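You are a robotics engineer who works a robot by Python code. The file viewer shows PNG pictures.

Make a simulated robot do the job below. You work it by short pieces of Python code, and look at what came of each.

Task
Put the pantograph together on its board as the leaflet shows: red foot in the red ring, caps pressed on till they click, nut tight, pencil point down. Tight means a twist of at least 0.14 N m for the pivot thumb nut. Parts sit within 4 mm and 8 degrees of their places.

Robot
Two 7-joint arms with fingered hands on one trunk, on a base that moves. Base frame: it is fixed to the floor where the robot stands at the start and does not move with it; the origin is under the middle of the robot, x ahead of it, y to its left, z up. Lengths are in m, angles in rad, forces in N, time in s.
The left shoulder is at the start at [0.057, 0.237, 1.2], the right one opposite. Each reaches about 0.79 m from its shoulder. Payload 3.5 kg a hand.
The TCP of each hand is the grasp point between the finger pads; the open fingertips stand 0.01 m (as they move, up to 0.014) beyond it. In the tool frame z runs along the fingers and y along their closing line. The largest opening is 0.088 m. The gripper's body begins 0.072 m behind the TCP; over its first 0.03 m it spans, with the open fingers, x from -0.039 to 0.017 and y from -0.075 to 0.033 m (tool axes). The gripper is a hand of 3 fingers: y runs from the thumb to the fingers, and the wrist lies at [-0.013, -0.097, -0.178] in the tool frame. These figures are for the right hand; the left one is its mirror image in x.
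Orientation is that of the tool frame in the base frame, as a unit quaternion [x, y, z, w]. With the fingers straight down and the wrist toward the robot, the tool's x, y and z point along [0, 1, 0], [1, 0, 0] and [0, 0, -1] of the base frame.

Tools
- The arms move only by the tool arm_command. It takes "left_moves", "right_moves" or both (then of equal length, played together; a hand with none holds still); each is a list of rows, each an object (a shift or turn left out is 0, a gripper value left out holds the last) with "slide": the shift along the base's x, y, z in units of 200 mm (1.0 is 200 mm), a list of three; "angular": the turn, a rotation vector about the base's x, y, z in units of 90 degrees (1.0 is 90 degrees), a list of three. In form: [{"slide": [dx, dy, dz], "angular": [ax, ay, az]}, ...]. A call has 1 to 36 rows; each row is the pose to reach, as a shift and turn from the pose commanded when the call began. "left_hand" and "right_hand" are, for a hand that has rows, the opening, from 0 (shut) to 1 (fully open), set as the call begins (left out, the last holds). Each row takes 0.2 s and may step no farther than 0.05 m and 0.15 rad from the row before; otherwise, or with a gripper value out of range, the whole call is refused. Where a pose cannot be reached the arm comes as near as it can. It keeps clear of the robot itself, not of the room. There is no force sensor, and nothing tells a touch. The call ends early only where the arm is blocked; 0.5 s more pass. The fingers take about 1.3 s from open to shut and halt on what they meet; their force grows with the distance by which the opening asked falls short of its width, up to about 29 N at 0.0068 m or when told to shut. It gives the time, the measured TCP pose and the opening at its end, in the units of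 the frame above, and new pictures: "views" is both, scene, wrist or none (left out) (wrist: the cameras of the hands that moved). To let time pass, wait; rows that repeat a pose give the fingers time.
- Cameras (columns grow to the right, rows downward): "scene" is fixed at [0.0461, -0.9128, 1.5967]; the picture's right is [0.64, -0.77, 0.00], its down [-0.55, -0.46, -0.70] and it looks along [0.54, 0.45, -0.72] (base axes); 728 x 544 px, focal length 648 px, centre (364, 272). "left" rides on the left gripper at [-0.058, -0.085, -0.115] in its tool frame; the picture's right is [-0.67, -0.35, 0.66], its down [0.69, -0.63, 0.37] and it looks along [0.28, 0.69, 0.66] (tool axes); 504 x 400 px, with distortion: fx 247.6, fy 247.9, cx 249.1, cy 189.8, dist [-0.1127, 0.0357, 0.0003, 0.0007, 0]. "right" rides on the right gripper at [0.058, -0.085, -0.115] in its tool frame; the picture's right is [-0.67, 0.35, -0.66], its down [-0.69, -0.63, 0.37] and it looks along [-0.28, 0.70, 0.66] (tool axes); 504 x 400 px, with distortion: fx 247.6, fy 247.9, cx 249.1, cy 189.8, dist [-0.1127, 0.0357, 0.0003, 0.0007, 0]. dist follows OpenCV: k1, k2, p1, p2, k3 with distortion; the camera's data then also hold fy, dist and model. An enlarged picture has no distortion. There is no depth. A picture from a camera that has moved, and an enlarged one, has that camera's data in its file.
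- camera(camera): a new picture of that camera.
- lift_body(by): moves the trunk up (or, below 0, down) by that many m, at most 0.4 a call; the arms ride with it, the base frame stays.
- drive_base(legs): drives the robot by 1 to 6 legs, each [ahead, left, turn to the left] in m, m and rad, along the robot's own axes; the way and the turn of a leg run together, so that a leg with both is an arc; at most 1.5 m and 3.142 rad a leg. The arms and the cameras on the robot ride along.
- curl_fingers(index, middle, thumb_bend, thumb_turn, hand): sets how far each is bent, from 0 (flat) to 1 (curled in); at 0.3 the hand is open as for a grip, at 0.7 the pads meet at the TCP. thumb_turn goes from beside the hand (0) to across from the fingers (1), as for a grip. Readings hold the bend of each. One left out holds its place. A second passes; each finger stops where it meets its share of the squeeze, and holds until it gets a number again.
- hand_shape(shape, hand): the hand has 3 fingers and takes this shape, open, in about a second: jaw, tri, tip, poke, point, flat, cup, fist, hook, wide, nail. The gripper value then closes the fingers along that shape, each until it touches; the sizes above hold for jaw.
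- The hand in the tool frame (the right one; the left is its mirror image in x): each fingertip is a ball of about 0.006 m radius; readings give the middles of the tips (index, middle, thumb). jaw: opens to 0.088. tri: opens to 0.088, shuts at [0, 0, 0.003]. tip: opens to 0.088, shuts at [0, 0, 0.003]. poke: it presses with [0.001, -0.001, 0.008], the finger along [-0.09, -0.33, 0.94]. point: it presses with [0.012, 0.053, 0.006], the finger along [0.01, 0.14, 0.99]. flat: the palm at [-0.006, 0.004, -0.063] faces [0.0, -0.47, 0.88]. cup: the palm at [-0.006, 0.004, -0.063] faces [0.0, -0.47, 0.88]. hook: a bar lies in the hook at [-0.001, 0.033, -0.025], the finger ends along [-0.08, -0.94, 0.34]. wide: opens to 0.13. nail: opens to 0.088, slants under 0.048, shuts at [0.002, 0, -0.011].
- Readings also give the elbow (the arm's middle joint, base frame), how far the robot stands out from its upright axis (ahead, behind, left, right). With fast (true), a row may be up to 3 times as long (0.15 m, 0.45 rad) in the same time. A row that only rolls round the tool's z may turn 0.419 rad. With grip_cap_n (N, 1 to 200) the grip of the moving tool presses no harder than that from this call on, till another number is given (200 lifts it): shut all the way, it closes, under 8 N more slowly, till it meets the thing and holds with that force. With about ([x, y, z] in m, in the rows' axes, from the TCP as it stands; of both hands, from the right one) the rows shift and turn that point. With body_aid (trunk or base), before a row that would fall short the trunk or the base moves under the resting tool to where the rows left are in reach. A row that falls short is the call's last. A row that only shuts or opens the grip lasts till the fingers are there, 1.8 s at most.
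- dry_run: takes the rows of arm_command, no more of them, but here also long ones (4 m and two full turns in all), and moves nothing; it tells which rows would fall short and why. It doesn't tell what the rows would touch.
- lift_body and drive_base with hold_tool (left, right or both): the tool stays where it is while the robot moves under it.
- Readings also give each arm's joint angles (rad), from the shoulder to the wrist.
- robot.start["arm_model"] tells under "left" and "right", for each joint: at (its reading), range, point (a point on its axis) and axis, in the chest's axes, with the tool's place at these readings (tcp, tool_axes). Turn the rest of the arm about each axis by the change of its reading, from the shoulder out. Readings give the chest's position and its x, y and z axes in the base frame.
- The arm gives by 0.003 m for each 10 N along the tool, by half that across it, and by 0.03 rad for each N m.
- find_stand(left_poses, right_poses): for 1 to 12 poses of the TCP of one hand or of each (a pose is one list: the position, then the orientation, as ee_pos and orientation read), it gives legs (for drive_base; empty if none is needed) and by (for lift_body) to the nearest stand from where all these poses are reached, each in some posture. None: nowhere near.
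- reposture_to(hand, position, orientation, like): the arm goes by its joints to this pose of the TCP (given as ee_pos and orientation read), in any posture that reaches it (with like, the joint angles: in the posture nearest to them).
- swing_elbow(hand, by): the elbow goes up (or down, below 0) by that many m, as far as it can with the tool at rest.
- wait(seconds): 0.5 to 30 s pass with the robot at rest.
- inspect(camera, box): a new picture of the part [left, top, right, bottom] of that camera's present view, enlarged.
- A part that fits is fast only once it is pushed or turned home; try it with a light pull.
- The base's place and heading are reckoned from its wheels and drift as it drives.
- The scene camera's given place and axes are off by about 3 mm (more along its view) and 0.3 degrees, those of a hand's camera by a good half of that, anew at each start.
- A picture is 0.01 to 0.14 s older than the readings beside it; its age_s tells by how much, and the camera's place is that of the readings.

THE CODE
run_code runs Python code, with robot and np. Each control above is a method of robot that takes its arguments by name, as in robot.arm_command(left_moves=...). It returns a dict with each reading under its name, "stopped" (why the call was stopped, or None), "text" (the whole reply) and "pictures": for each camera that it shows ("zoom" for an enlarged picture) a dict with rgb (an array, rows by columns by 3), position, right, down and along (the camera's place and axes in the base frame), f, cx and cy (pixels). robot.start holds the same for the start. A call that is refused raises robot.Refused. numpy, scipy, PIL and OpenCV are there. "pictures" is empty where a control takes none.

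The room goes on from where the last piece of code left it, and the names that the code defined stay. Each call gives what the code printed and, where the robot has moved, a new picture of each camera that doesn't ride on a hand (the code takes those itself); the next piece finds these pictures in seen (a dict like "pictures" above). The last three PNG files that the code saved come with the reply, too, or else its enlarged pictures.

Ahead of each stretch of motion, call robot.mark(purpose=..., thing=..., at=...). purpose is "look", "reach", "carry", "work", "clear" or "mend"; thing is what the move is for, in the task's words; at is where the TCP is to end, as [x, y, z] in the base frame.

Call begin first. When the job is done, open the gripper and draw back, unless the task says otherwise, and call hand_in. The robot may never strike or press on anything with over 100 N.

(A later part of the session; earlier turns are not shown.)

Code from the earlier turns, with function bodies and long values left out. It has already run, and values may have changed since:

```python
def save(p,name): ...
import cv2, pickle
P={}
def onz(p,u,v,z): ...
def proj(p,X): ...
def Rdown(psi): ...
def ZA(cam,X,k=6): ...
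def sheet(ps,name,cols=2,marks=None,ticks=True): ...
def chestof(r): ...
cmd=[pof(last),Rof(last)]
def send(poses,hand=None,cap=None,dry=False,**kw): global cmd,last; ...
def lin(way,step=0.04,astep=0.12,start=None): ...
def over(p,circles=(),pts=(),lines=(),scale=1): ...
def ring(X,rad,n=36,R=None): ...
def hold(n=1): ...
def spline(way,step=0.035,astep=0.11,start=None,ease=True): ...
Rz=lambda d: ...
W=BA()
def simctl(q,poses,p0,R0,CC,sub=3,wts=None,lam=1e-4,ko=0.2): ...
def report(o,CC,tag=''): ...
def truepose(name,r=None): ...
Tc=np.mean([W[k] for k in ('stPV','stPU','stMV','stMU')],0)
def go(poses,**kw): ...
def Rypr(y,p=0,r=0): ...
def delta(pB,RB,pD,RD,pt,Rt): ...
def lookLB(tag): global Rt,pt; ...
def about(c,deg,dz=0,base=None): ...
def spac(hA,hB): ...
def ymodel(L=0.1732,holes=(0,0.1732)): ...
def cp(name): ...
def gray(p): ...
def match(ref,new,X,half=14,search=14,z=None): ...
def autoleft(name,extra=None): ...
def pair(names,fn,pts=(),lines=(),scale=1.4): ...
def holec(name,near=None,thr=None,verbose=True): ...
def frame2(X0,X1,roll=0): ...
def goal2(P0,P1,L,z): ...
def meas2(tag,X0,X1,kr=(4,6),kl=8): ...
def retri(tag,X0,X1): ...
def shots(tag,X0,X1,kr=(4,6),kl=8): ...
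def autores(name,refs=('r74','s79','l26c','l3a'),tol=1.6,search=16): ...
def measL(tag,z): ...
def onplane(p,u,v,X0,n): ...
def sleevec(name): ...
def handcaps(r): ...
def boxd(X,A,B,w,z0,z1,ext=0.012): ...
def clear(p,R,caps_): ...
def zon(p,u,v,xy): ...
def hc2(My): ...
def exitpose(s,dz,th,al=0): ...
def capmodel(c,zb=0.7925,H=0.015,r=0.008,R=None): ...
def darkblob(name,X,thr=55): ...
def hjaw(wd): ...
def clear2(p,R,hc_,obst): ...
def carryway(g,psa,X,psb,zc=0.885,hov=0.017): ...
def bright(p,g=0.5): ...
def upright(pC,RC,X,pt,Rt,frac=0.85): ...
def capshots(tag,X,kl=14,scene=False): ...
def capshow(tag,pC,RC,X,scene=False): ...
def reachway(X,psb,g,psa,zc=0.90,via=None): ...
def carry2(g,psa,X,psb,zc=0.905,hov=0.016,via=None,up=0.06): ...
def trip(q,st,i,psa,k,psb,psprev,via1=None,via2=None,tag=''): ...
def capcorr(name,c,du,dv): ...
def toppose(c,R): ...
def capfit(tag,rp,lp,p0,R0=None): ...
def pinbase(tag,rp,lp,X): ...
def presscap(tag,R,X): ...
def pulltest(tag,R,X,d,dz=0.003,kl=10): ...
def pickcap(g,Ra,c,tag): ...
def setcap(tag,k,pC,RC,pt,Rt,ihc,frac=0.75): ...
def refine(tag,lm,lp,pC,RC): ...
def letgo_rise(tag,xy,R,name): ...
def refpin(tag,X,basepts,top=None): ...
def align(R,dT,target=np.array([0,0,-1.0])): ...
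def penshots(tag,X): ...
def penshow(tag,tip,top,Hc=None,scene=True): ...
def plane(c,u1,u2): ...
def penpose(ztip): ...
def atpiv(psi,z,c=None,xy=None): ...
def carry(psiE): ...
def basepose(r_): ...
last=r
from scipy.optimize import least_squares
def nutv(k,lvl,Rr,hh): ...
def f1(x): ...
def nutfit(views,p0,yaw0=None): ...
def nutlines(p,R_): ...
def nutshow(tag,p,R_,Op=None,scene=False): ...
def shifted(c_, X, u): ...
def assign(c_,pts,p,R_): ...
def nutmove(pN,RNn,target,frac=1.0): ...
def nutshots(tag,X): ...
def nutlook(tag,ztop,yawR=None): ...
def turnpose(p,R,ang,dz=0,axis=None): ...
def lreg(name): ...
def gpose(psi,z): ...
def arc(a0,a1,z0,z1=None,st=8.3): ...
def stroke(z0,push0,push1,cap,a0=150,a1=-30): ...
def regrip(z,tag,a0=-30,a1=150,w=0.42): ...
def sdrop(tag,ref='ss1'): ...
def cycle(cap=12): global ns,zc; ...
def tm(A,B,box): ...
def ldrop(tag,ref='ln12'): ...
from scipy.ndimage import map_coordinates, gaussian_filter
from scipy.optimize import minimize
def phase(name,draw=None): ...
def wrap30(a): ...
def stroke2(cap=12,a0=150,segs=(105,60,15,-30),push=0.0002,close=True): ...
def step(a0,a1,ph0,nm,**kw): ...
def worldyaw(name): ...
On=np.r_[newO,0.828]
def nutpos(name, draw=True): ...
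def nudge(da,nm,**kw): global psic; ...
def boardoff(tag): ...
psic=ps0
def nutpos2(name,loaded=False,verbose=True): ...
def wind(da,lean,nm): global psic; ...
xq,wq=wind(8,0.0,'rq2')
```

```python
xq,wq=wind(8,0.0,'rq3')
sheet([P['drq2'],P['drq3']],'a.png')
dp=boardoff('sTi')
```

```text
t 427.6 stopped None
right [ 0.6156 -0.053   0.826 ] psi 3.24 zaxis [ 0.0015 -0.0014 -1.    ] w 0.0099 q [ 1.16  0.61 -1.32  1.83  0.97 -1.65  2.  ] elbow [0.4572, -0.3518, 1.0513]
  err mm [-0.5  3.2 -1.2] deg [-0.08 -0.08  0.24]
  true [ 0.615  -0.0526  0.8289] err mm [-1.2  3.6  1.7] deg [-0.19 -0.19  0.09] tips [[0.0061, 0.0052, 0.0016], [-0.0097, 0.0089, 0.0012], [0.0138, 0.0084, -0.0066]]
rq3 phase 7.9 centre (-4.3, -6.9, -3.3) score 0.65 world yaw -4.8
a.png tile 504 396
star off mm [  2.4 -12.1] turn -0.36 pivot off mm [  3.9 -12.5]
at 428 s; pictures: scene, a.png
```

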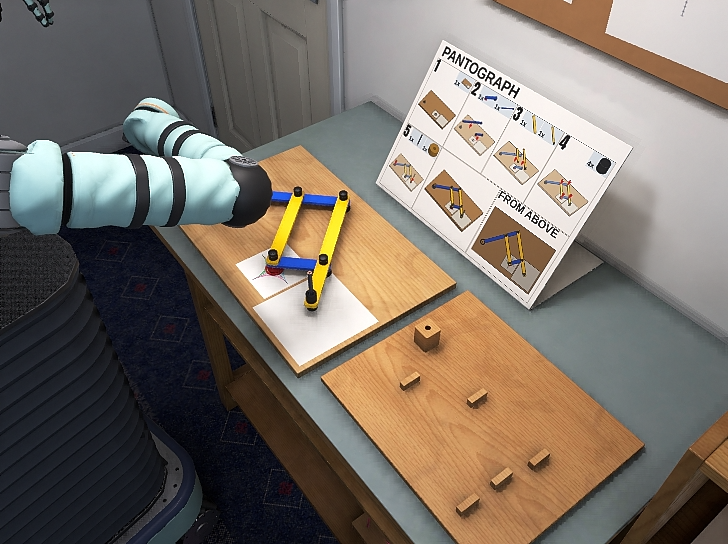

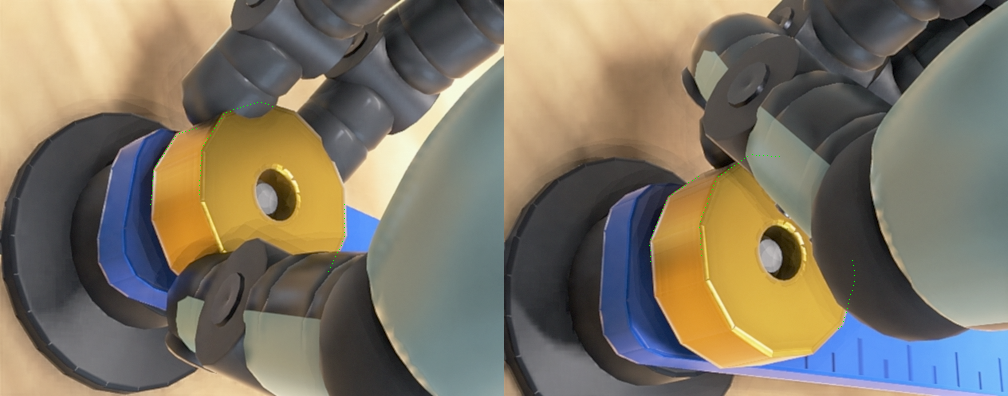

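```python
robot.mark(purpose='clear',thing='pivot thumb nut',at=[0.613,-0.05,0.846])
R_=cmd[1].copy(); pA=cmd[0].copy()
r=go([(pA+R_@np.array([0.003,0.004,0])+[0,0,0.004],R_),(pA+R_@np.array([0.004,0.006,0])+[0,0,0.011],R_),(pA+R_@np.array([0.004,0.006,0])+[0,0,0.019],R_)])
r=go(hold(1),hand=0.45,cap=200)
dp=boardoff('sTj')
On=np.r_[np.array([0.6055,-0.0456])+dp[:2],0.828]
P['rq4']=ZA('right',On,4.0); P['lq4']=ZA('left',On,12)
save(over(bright(cp('rq4'),0.7),lines=nutlines(np.r_[On[:2],0.8305],Rz(-7)),scale=2),'a.png'); save(over(bright(cp('lq4'),0.6),scale=2),'b.png'); save(bright(P['sTj'],0.8),'c.png')
```

```text
t 428.8 stopped None
right [ 0.6183 -0.0476  0.8478] psi 2.92 zaxis [ 0.0016 -0.007  -1.    ] w 0.008 q [ 1.2   0.61 -1.32  1.83  1.03 -1.68  2.  ] elbow [0.4619, -0.344, 1.0634]
  err mm [-3.6  4.3  1.6] deg [-0.4  -0.09 -0.08]
  true [ 0.6197 -0.0478  0.8476] err mm [-2.2  4.1  1.4] deg [-0.22 -0.16  0.1 ] tips [[0.0059, 0.0111, 0.0039], [-0.0096, 0.0098, 0.0043], [-0.003, -0.015, 0.0036]]
t 430.0 stopped None
right [ 0.6182 -0.0472  0.8478] psi 2.92 zaxis [ 0.0016 -0.007  -1.    ] w 0.0364 q [ 1.2   0.61 -1.32  1.83  1.03 -1.68  2.  ] elbow [0.4619, -0.344, 1.0634]
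  err mm [-3.7  4.7  1.6] deg [-0.4  -0.09 -0.08]
  true [ 0.6197 -0.0474  0.8476] err mm [-2.2  4.5  1.4] deg [-0.23 -0.14  0.13] tips [[0.0056, 0.0252, 0.0039], [-0.01, 0.0249, 0.0034], [0.0, -0.0262, 0.0036]]
star off mm [  2.4 -12.1] turn -0.35 pivot off mm [  3.8 -12.5]
at 430 s; pictures: scene, a.png, b.png, c.png
```

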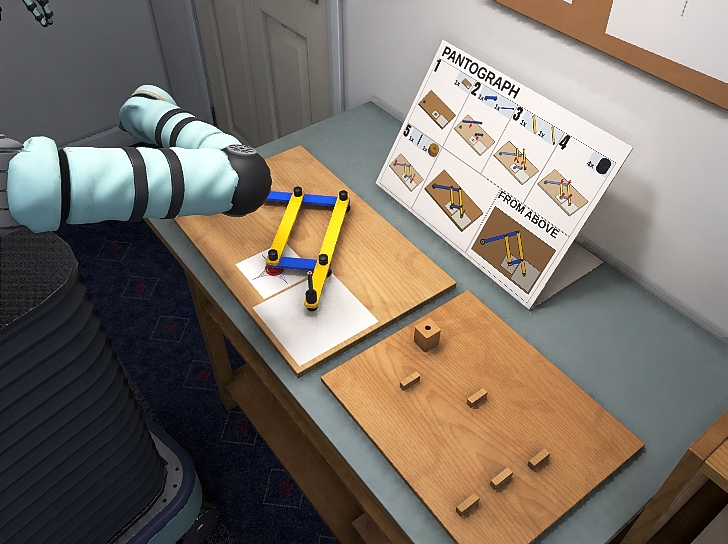

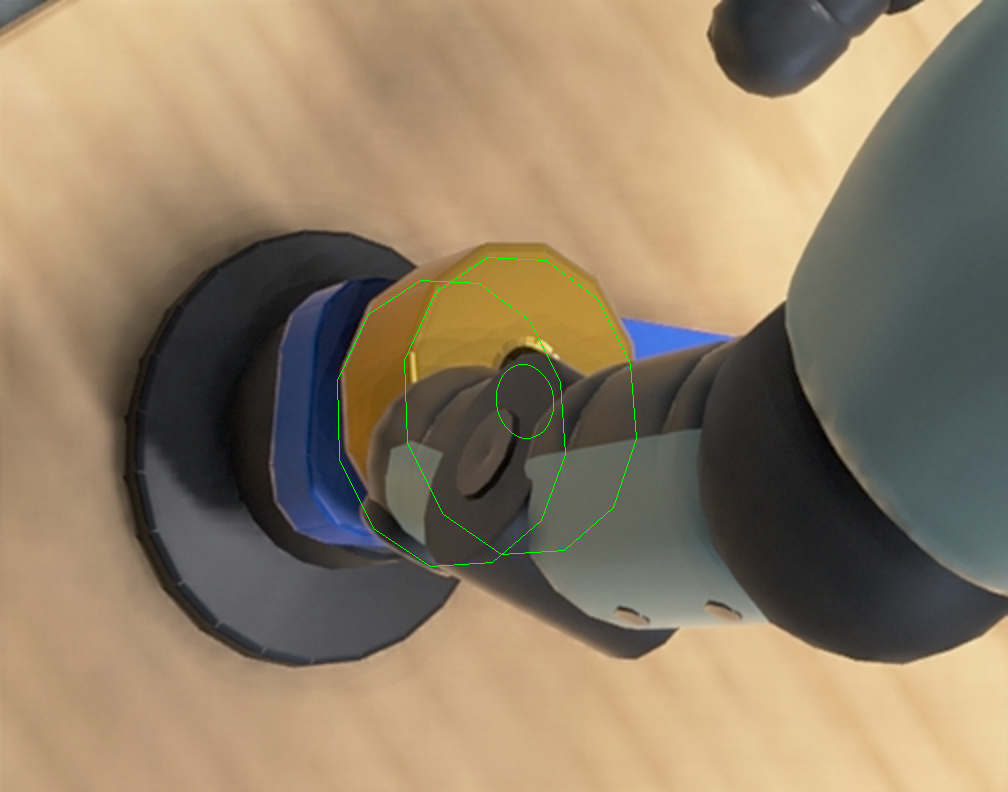

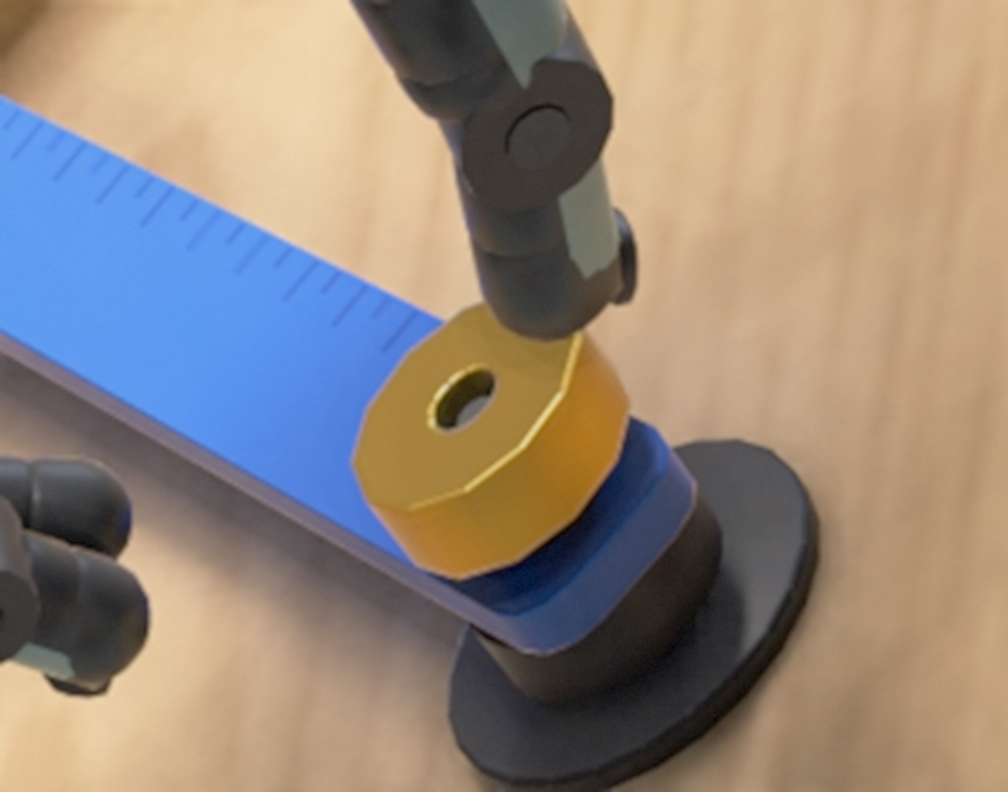

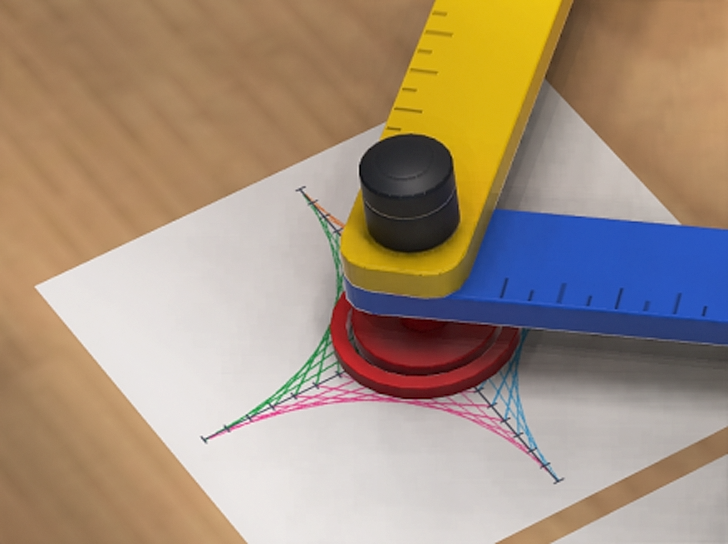

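```python
robot.mark(purpose='mend',thing='board',at=[0.6045,-0.045,0.828])
axc=np.array([0.6161,-0.0557])+(dp[:2]-np.array([0.0078,-0.0078]))+[0.0008,0.0005]; gT=np.array([-0.0012,-0.0005,0]); zc=0.8275
way=lin([gpose(60,0.846),gpose(95,0.839),gpose(107,zc)],step=0.007,astep=0.14)
print(len(way)); send(way,dry=True)
r=go(way); psic=107
P['rq5']=ZA('right',On,5.0); xq,wq=nutpos2('rq5',0)
sheet([P['drq5']],'a.png',cols=1)
```

```text
15
15 every row is in reach
right fingertips at the last pose, as now bent (base frame): [[0.595, -0.036, 0.824], [0.61, -0.03, 0.824], [0.615, -0.083, 0.825]]
t 433.5 stopped None
right [ 0.6077 -0.0582  0.8303] psi 107.02 zaxis [-0.0003  0.002  -1.    ] w 0.0364 q [ 1.26  0.67 -1.32  1.37  2.25 -1.14 -0.85] elbow [0.4654, -0.3569, 1.0843]
  err mm [-3.9  1.6  2.8] deg [0.11 0.02 0.02]
  true [ 0.6098 -0.0563  0.8285] err mm [-1.8  3.5  1. ] deg [ 0.3  -0.08  0.09] tips [[0.0056, 0.0252, 0.0039], [-0.01, 0.0249, 0.0034], [0.0, -0.0262, 0.0036]]
rq5 phase 21.7 centre (0.5, -1.7, -2.0) score 0.96 world yaw -4.6
a.png tile 504 396
at 433 s; pictures: scene, a.png
```

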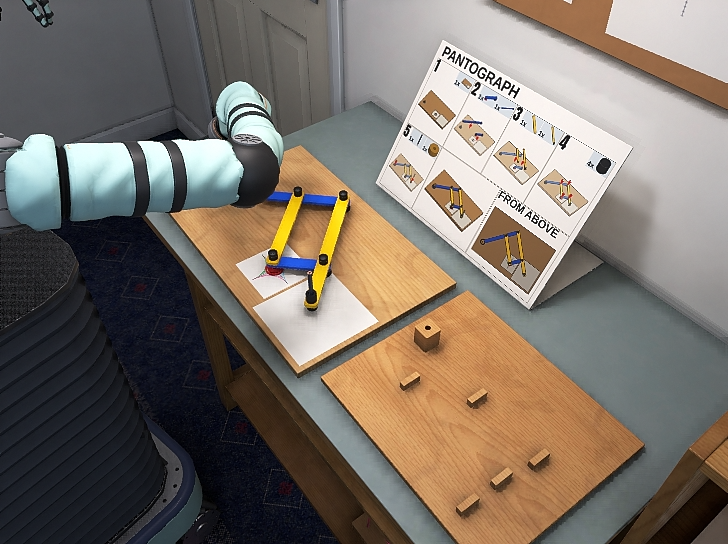

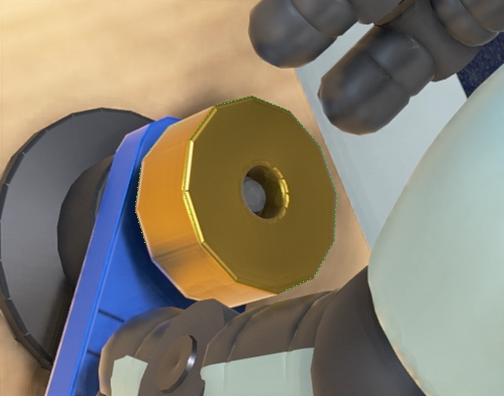

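```python
R_=cmd[1].copy(); pA=cmd[0]+R_@np.array([0.0013,-0.0008,0])-[0,0,0.0005]
r=go([(pA,R_)])
r=go(hold(1),hand=0.22,cap=200)
P['rq6']=ZA('right',On,5.0); xq,wq=nutpos2('rq6',1)
u_=-dp/np.linalg.norm(dp)
r=go([(pA+u_*s_,R_) for s_ in (0.002,0.005,0.008,0.011)])
dp=boardoff('sTk'); On=np.r_[np.array([0.6055,-0.0456])+dp[:2],0.828]
P['rq7']=ZA('right',On,5.0); xq,wq=nutpos2('rq7',1)
sheet([P['drq6'],P['drq7']],'a.png')
```

```text
t 433.8 stopped None
right [ 0.6061 -0.0594  0.8285] psi 106.91 zaxis [-0.0003  0.002  -1.    ] w 0.0364 q [ 1.25  0.68 -1.32  1.38  2.25 -1.14 -0.85] elbow [0.4636, -0.3607, 1.0843]
  err mm [-4.5  1.5  1.5] deg [ 0.11  0.02 -0.09]
  true [ 0.6086 -0.0584  0.8284] err mm [-2.   2.5  1.4] deg [ 0.17 -0.08 -0.17] tips [[0.0056, 0.0252, 0.0039], [-0.01, 0.0249, 0.0034], [0.0, -0.0262, 0.0036]]
t 434.9 stopped None
right [ 0.6058 -0.0592  0.828 ] psi 106.68 zaxis [ 0.0017  0.0023 -1.    ] w 0.0187 q [ 1.25  0.68 -1.32  1.38  2.25 -1.14 -0.85] elbow [0.4634, -0.3604, 1.083]
  err mm [-4.8  1.7  1. ] deg [ 0.13 -0.1  -0.32]
  true [ 0.6073 -0.0597  0.8285] err mm [-3.3  1.2  1.5] deg [ 0.28 -0.   -0.08] tips [[0.0049, 0.0138, 0.0031], [-0.0105, 0.0147, 0.0035], [0.0008, -0.0159, 0.002]]
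rq6 phase 21.0 centre (-2.0, 0.7, -2.4) score 0.88 world yaw -4.1
t 436.2 stopped None
right [ 0.6033 -0.0524  0.8292] psi 106.55 zaxis [ 0.004   0.0006 -1.    ] w 0.0211 q [ 1.26  0.66 -1.33  1.39  2.22 -1.12 -0.83] elbow [0.4642, -0.3564, 1.0844]
  err mm [-4.1 -2.   2.2] deg [ 0.03 -0.23 -0.45]
  true [ 0.6044 -0.0513  0.8286] err mm [-3.  -0.8  1.6] deg [ 0.13 -0.19 -0.24] tips [[0.0048, 0.015, 0.003], [-0.0097, 0.0158, 0.0038], [0.0018, -0.0236, 0.004]]
star off mm [  2.4 -12.1] turn -0.36 pivot off mm [  3.8 -12.5]
rq7 phase 20.5 centre (-2.4, -7.4, -2.5) score 0.85 world yaw -3.7
a.png tile 504 396
at 436 s; pictures: scene, a.png
```

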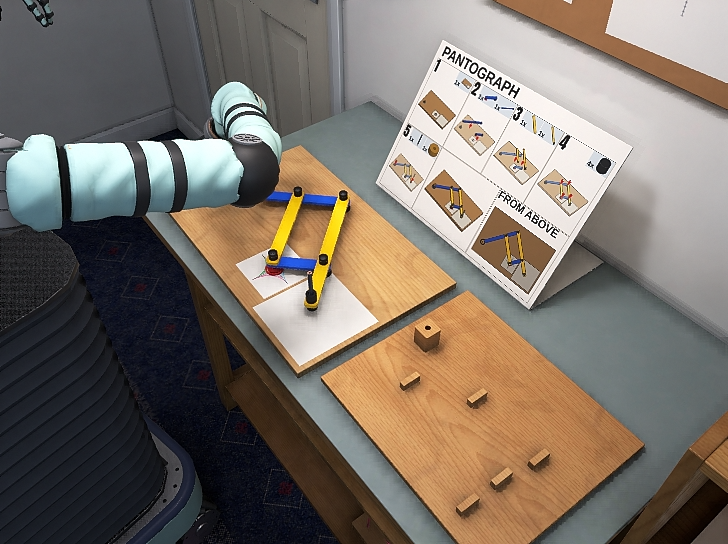

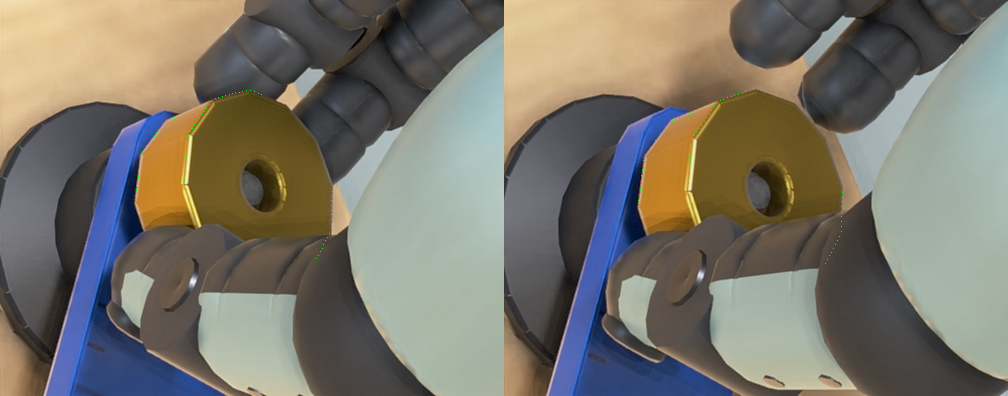

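```python
pB=cmd[0].copy()
r=go([(pB+u_*s_+R_@np.array([-0.0025*s_/0.006,0,0]),R_) for s_ in (0.003,0.006)])
dp=boardoff('sTl'); On=np.r_[np.array([0.6055,-0.0456])+dp[:2],0.828]
P['rq8']=ZA('right',On,5.0); print(last['right_bend'])
sheet([bright(P['rq7'],0.7),bright(P['rq8'],0.7)],'a.png')
```

```text
t 437.1 stopped None
right [ 0.6052 -0.0477  0.8281] psi 106.55 zaxis [ 0.002   0.0003 -1.    ] w 0.0205 q [ 1.26  0.65 -1.33  1.37  2.22 -1.13 -0.82] elbow [0.4668, -0.3478, 1.0875]
  err mm [-2.8 -3.8  1.1] deg [ 0.02 -0.11 -0.45]
  true [ 0.606  -0.0443  0.8288] err mm [-2.1 -0.4  1.8] deg [ 0.16 -0.06 -0.19] tips [[0.0048, 0.015, 0.003], [-0.0097, 0.0158, 0.0038], [-0.0004, -0.0183, 0.0031]]
star off mm [2.  2.3] turn -0.57 pivot off mm [4.3 1.6]
[0.62, 0.61, 0.6, 1.0]
a.png tile 504 396
at 437 s; pictures: scene, a.png
```

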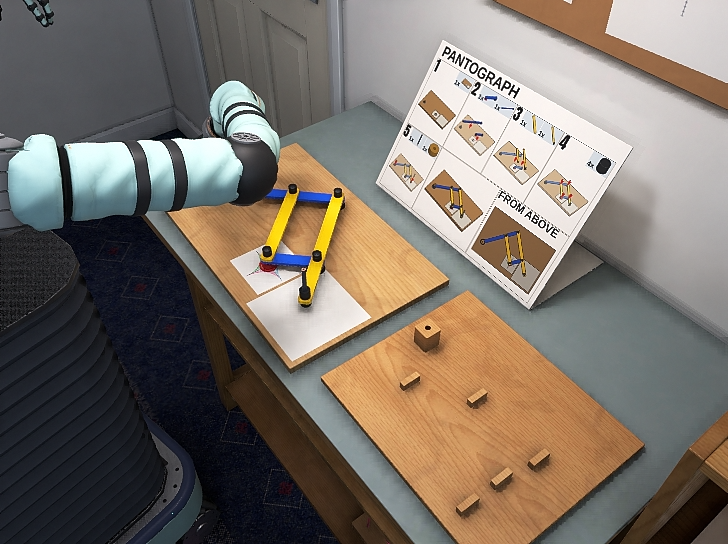

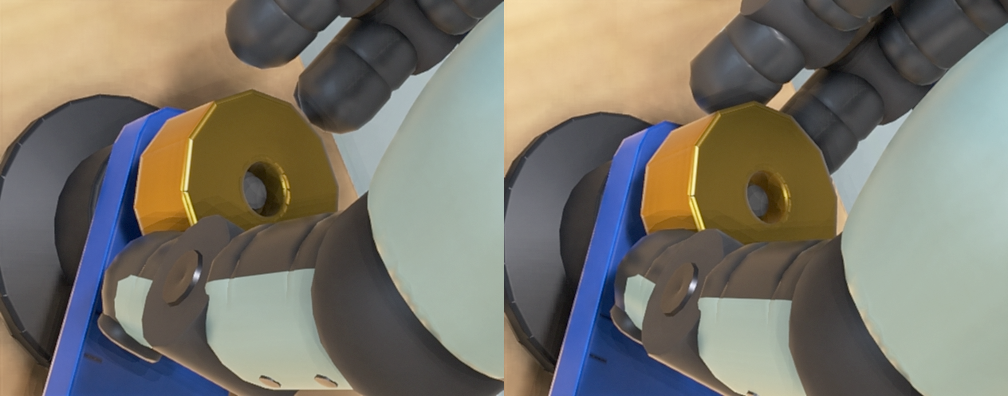

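```python
robot.mark(purpose='clear',thing='pivot thumb nut',at=[0.52,-0.2,0.99])
r=go(hold(1),hand=0.5,cap=200)
assert last['right_grip_width']>0.038
P['rq9']=ZA('right',On,5.0); xq,wq=nutpos2('rq9',0)
pC=cmd[0].copy()
way=spline([(pC+[0,0,0.03],cmd[1],0.015),(np.array([0.575,-0.10,0.93]),Rdown(95)),(np.array([0.52,-0.2,0.99]),Rdown(75))])
CC=chestof(last); q=np.array(last['right_joint angles'])
o=simctl(q,way,cmd[0],cmd[1],CC); report(o,CC,'n=%d'%len(way)); send(way,dry=True)
sheet([P['drq9']],'a.png',cols=1)
```

```text
t 438.6 stopped None
right [ 0.6034 -0.0433  0.8289] psi 106.91 zaxis [ 0.0017  0.0023 -1.    ] w 0.0436 q [ 1.26  0.64 -1.33  1.37  2.22 -1.13 -0.82] elbow [0.4682, -0.3507, 1.0866]
  err mm [-4.6  0.6  1.9] deg [ 0.13 -0.1  -0.09]
  true [ 0.6054 -0.0428  0.8288] err mm [-2.6  1.1  1.8] deg [ 0.11  0.01 -0.12] tips [[0.0046, 0.0275, 0.0028], [-0.0086, 0.0281, 0.0031], [-0.0008, -0.0285, 0.0018]]
rq9 phase 21.1 centre (-3.7, -2.6, -2.8) score 0.94 world yaw -4.2
n=9 end [ 1.38  1.53 -1.29  2.24  2.13 -0.88 -0.19] maxerr 0.000 minmarg [1.57 1.03 1.24 0.27 0.6  1.71 2.2 ] maxstep 0.16 elbow z min 1.09
9 every row is in reach
right fingertips at the last pose, as now bent (base frame): [[0.518, -0.17, 0.988], [0.532, -0.173, 0.988], [0.509, -0.225, 0.989]]
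a.png tile 504 396
at 439 s; pictures: scene, a.png
```

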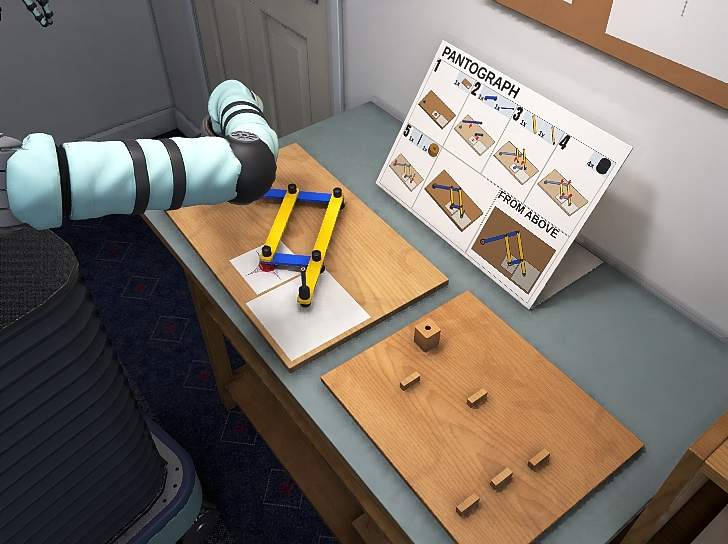

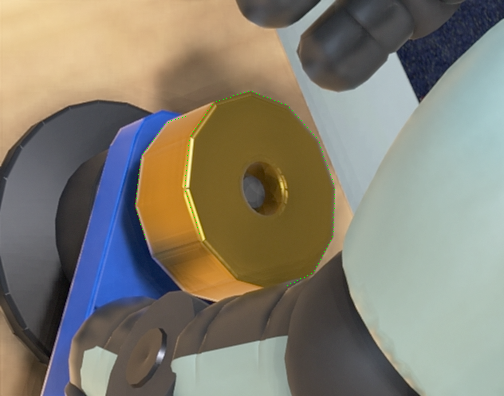

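```python
way=spline([(pC+[0,0,0.03],cmd[1],0.015),(np.array([0.59,-0.05,0.92]),Rdown(104)),(np.array([0.555,-0.06,0.99]),Rdown(100))])
o=simctl(q,way,cmd[0],cmd[1],CC); report(o,CC,'n=%d'%len(way))
robot.mark(purpose='clear',thing='pivot thumb nut',at=[0.555,-0.06,0.99])
r=go(way,hand=1.0)
P['sF0']=ZA('scene',np.array([0.61,-0.23,0.82]),3.2)
P['sF1']=ZA('scene',np.array([0.55,-0.345,0.83]),6.5)
P['sF2']=ZA('scene',np.array([0.72,-0.228,0.825]),8)
P['sF3']=ZA('scene',np.array([0.61,-0.044,0.82]),16)
save(bright(P['sF0'],0.85),'a.png')
sheet([bright(P[k],0.8) for k in ('sF1','sF2','sF3')]+[bright(ZA('scene',np.array([0.85,-0.52,0.9]),2.6),0.9)],'b.png')
P['lF0']=ZA('left',np.array([0.61,-0.22,0.82]),2.6)
save(over(bright(cp('lF0'),0.85),scale=2),'c.png')
```

```text
n=7 end [ 1.52  0.97 -1.3   1.88  2.28 -1.11 -0.36] maxerr 0.000 minmarg [1.44 1.05 1.24 0.64 0.58 1.71 2.2 ] maxstep 0.11 elbow z min 1.09
t 440.6 stopped None
right [ 0.5517 -0.0594  0.9901] psi 99.98 zaxis [ 0.0016  0.0042 -1.    ] w 0.082 q [ 1.51  0.96 -1.29  1.87  2.27 -1.11 -0.36] elbow [0.4535, -0.4119, 1.1899]
  err mm [-3.3  0.6  0.1] deg [ 0.24 -0.09 -0.02]
  true [ 0.5527 -0.0602  0.9903] err mm [-2.3 -0.2  0.3] deg [ 0.07 -0.02  0.09] tips [[0.0054, 0.049, 0.0018], [-0.0089, 0.05, 0.0033], [-0.0002, -0.0503, 0.0007]]
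b.png tile 728 544
at 444 s; pictures: scene, a.png, b.png, c.png
```

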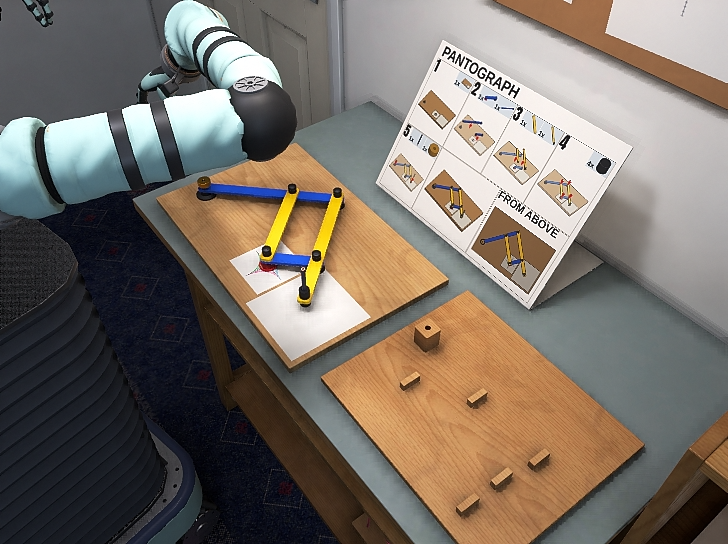

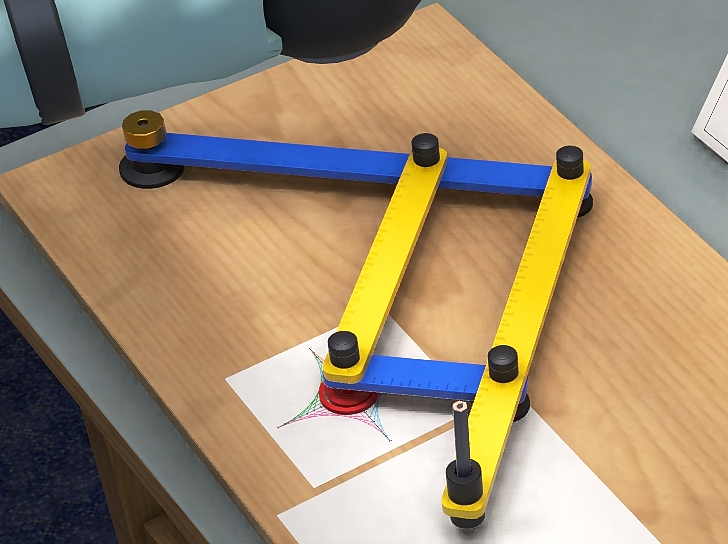

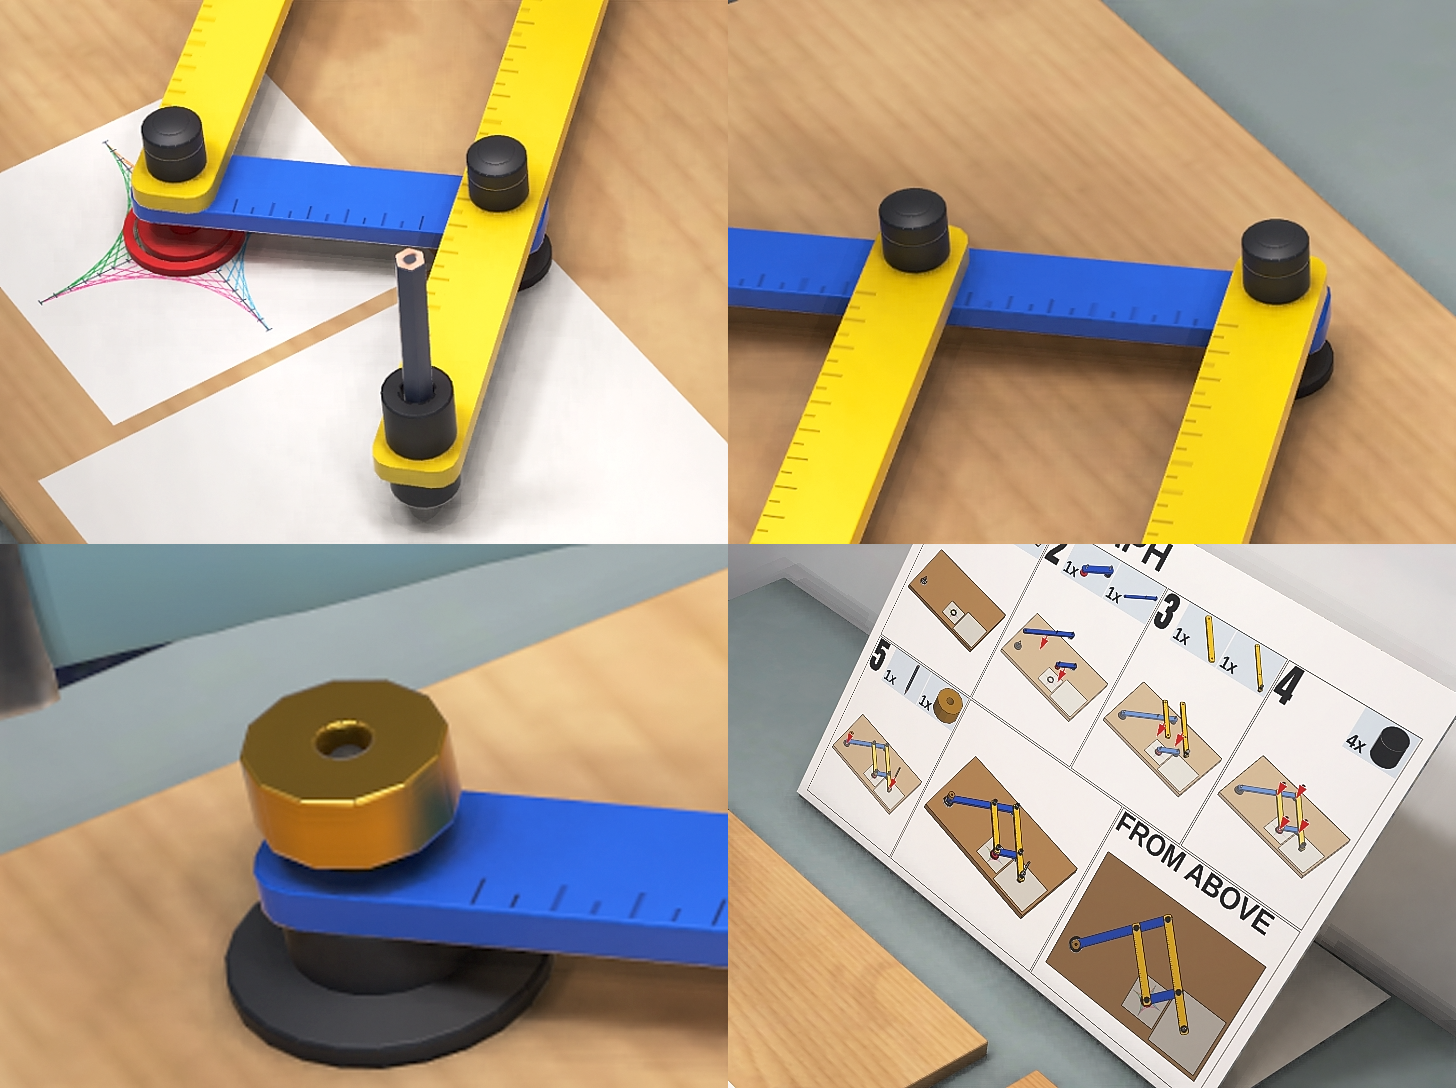

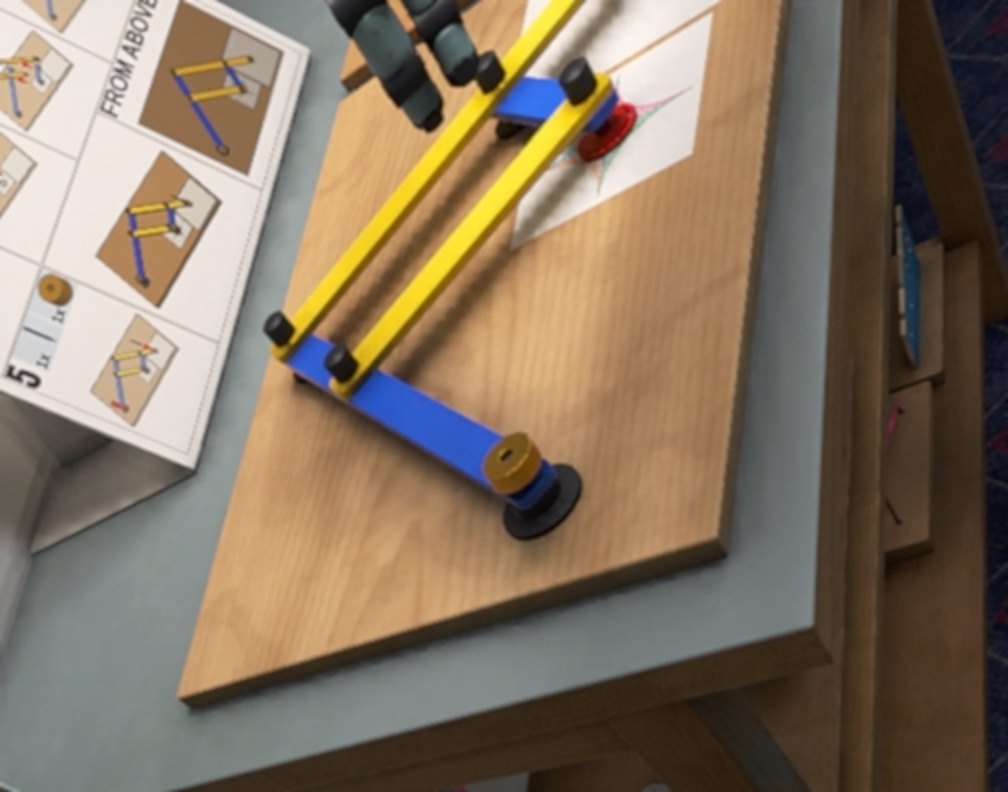

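```python
dp=boardoff('sTz')
th=-0.57; ctr=np.array([0.5494,-0.2782]); sh=np.array([0.002,0.0023])
def tob(X): return (Rz(-th)@np.r_[X[:2]-ctr-sh,0])[:2]+ctr
c1,c2=cp('sF1'),cp('sF2')
caps={'T':(c1,(172,121),(0.5494,-0.2782)),'C':(c1,(497,150),(0.597,-0.3512)),'A':(c2,(913-728,204),(0.6995,-0.1913)),'B':(c2,(1275-728,236),(0.7462,-0.2645))}
for k,(c_,u,ref) in caps.items(): print(k,'off its place mm',((tob(onz(c_,*u,0.835))-ref)*1000).round(1))
O0=np.array([0.6062,-0.0451]); Pid=O0+1.5*(ctr-O0)
Hn=onz(c1,418,386,0.8368); print('holder off mm',((tob(Hn)-Pid)*1000).round(1),'pencil top',zon(c1,410,259,Hn[:2]))
P['sF4']=ZA('scene',np.r_[Tc[:2]+sh,0.80],18); P['rF4']=ZA('scene',np.r_[Hn[:2],0.805],18)
sheet([bright(P['sF4'],0.75),bright(P['rF4'],0.7)],'a.png')
print(last['right_grip_width'],last['left_grip_width'],last['right_ee_pos'],last['left_ee_pos'])
```

```text
star off mm [2.  3.4] turn -0.57 pivot off mm [4.3 2.7]
T off its place mm [2.3 2.2]
C off its place mm [2.2 2.6]
A off its place mm [1.7 2.3]
B off its place mm [1.6 2.4]
holder off mm [3.2 1.9] pencil top [ 0.5257 -0.3909  0.8814]
a.png tile 728 544
0.082 0.0877 [0.5517, -0.0594, 0.9901] [0.5487, 0.3515, 1.0511]
at 446 s; pictures: a.png
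```

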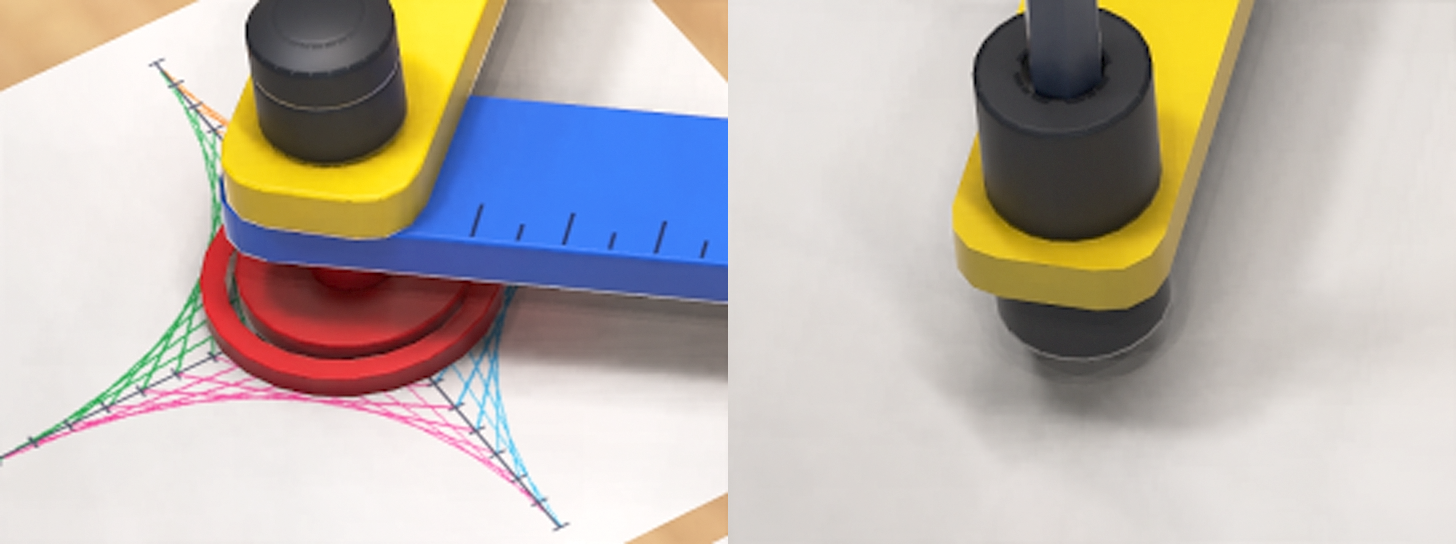

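```python
c1=cp('sF1'); c4=cp('sF4'); c5=cp('rF4') if False else None
P['sF5']=P['rF4']; c5=cp('sF5')
st=np.array([onz(c1,*u,0.7956) for u in ((41,302),(269,329),(106,142))]); ref=np.array([W['stMU'],W['stMV'],W['stPV']])
d0=st-st.mean(0); d1=ref-ref.mean(0)
t_=np.degrees(np.arctan2((d0[:,0]*d1[:,1]-d0[:,1]*d1[:,0]).sum(),(d0[:,:2]*d1[:,:2]).sum())); print('turn',t_)
def tob(X,t=0.57): return (Rz(t)@(X-st.mean(0))+ref.mean(0))[:2]
print('star residual mm',[((tob(s_)-r_[:2])*1000).round(1) for s_,r_ in zip(st,ref)])
def circfit(c_,pts,z):
    X=np.array([onz(c_,*u,z) for u in pts])[:,:2]; s=least_squares(lambda x:np.linalg.norm(X-x[:2],axis=1)-x[2],np.r_[X.mean(0),0.01],x_scale=1e-3); return np.r_[s.x[:2],z],s.x[2]
hb,rb=circfit(c5,[(985-728,186),(1003-728,220),(1035-728,236),(1075-728,240),(1115-728,232),(1146-728,211),(1160-728,180)],0.8217)
print('holder base',((tob(hb)-Pid)*1000).round(1),'r',rb)
ht,rt=circfit(c5,[(974-728,72),(990-728,113),(1025-728,131),(1070-728,135),(1115-728,124),(1145-728,98),(1152-728,62),(1130-728,22),(1000-728,24)],0.8366)
print('holder top',((tob(ht)-Pid)*1000).round(1),'r',rt)
cb,rc=circfit(c4,[(258,120),(275,147),(305,160),(340,162),(375,152),(398,133),(407,106)],0.8220)
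print('cap T base',((tob(cb)-ctr)*1000).round(1),'r',rc)
rg,rr=circfit(c4,[(205,300),(232,355),(280,385),(345,395),(420,384),(475,355),(503,310)],0.7958)
print('ring',((tob(rg)-ctr)*1000).round(1),'r',rr)
L=[ring(hb,rb),ring(ht,rt),ring(cb,rc),ring(rg,rr)]
sheet([over(bright(c4,0.75),lines=L,scale=1),over(bright(c5,0.7),lines=L,scale=1)],'a.png')
```

```text
turn 0.4865634549183695
star residual mm [array([-0. , -0.1]), array([0.1, 0.1]), array([-0.,  0.])]
holder base [ 1.3 -0.2] r 0.008914577002249595
holder top [1.9 0.3] r 0.009041266572286722
cap T base [0.7 0.1] r 0.007968266214465461
ring [ 0.4 -0.4] r 0.016647378689775245
a.png tile 728 544
at 446 s; pictures: a.png
```

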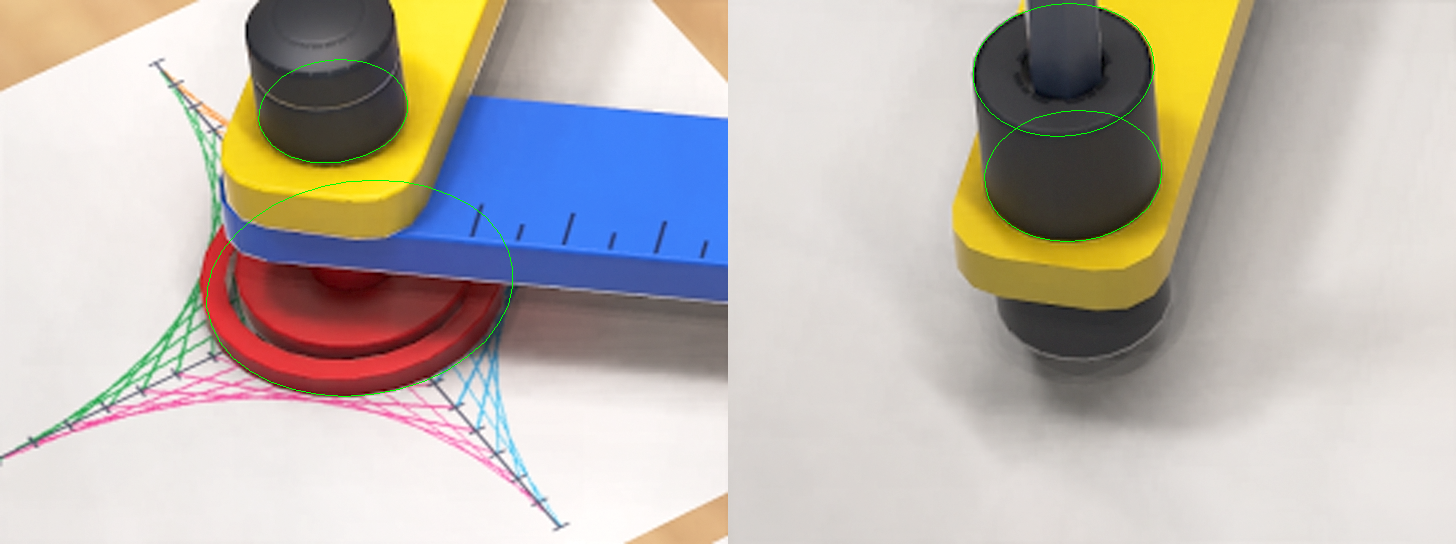

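Request:
hand_in()

```text
Handed in.
```

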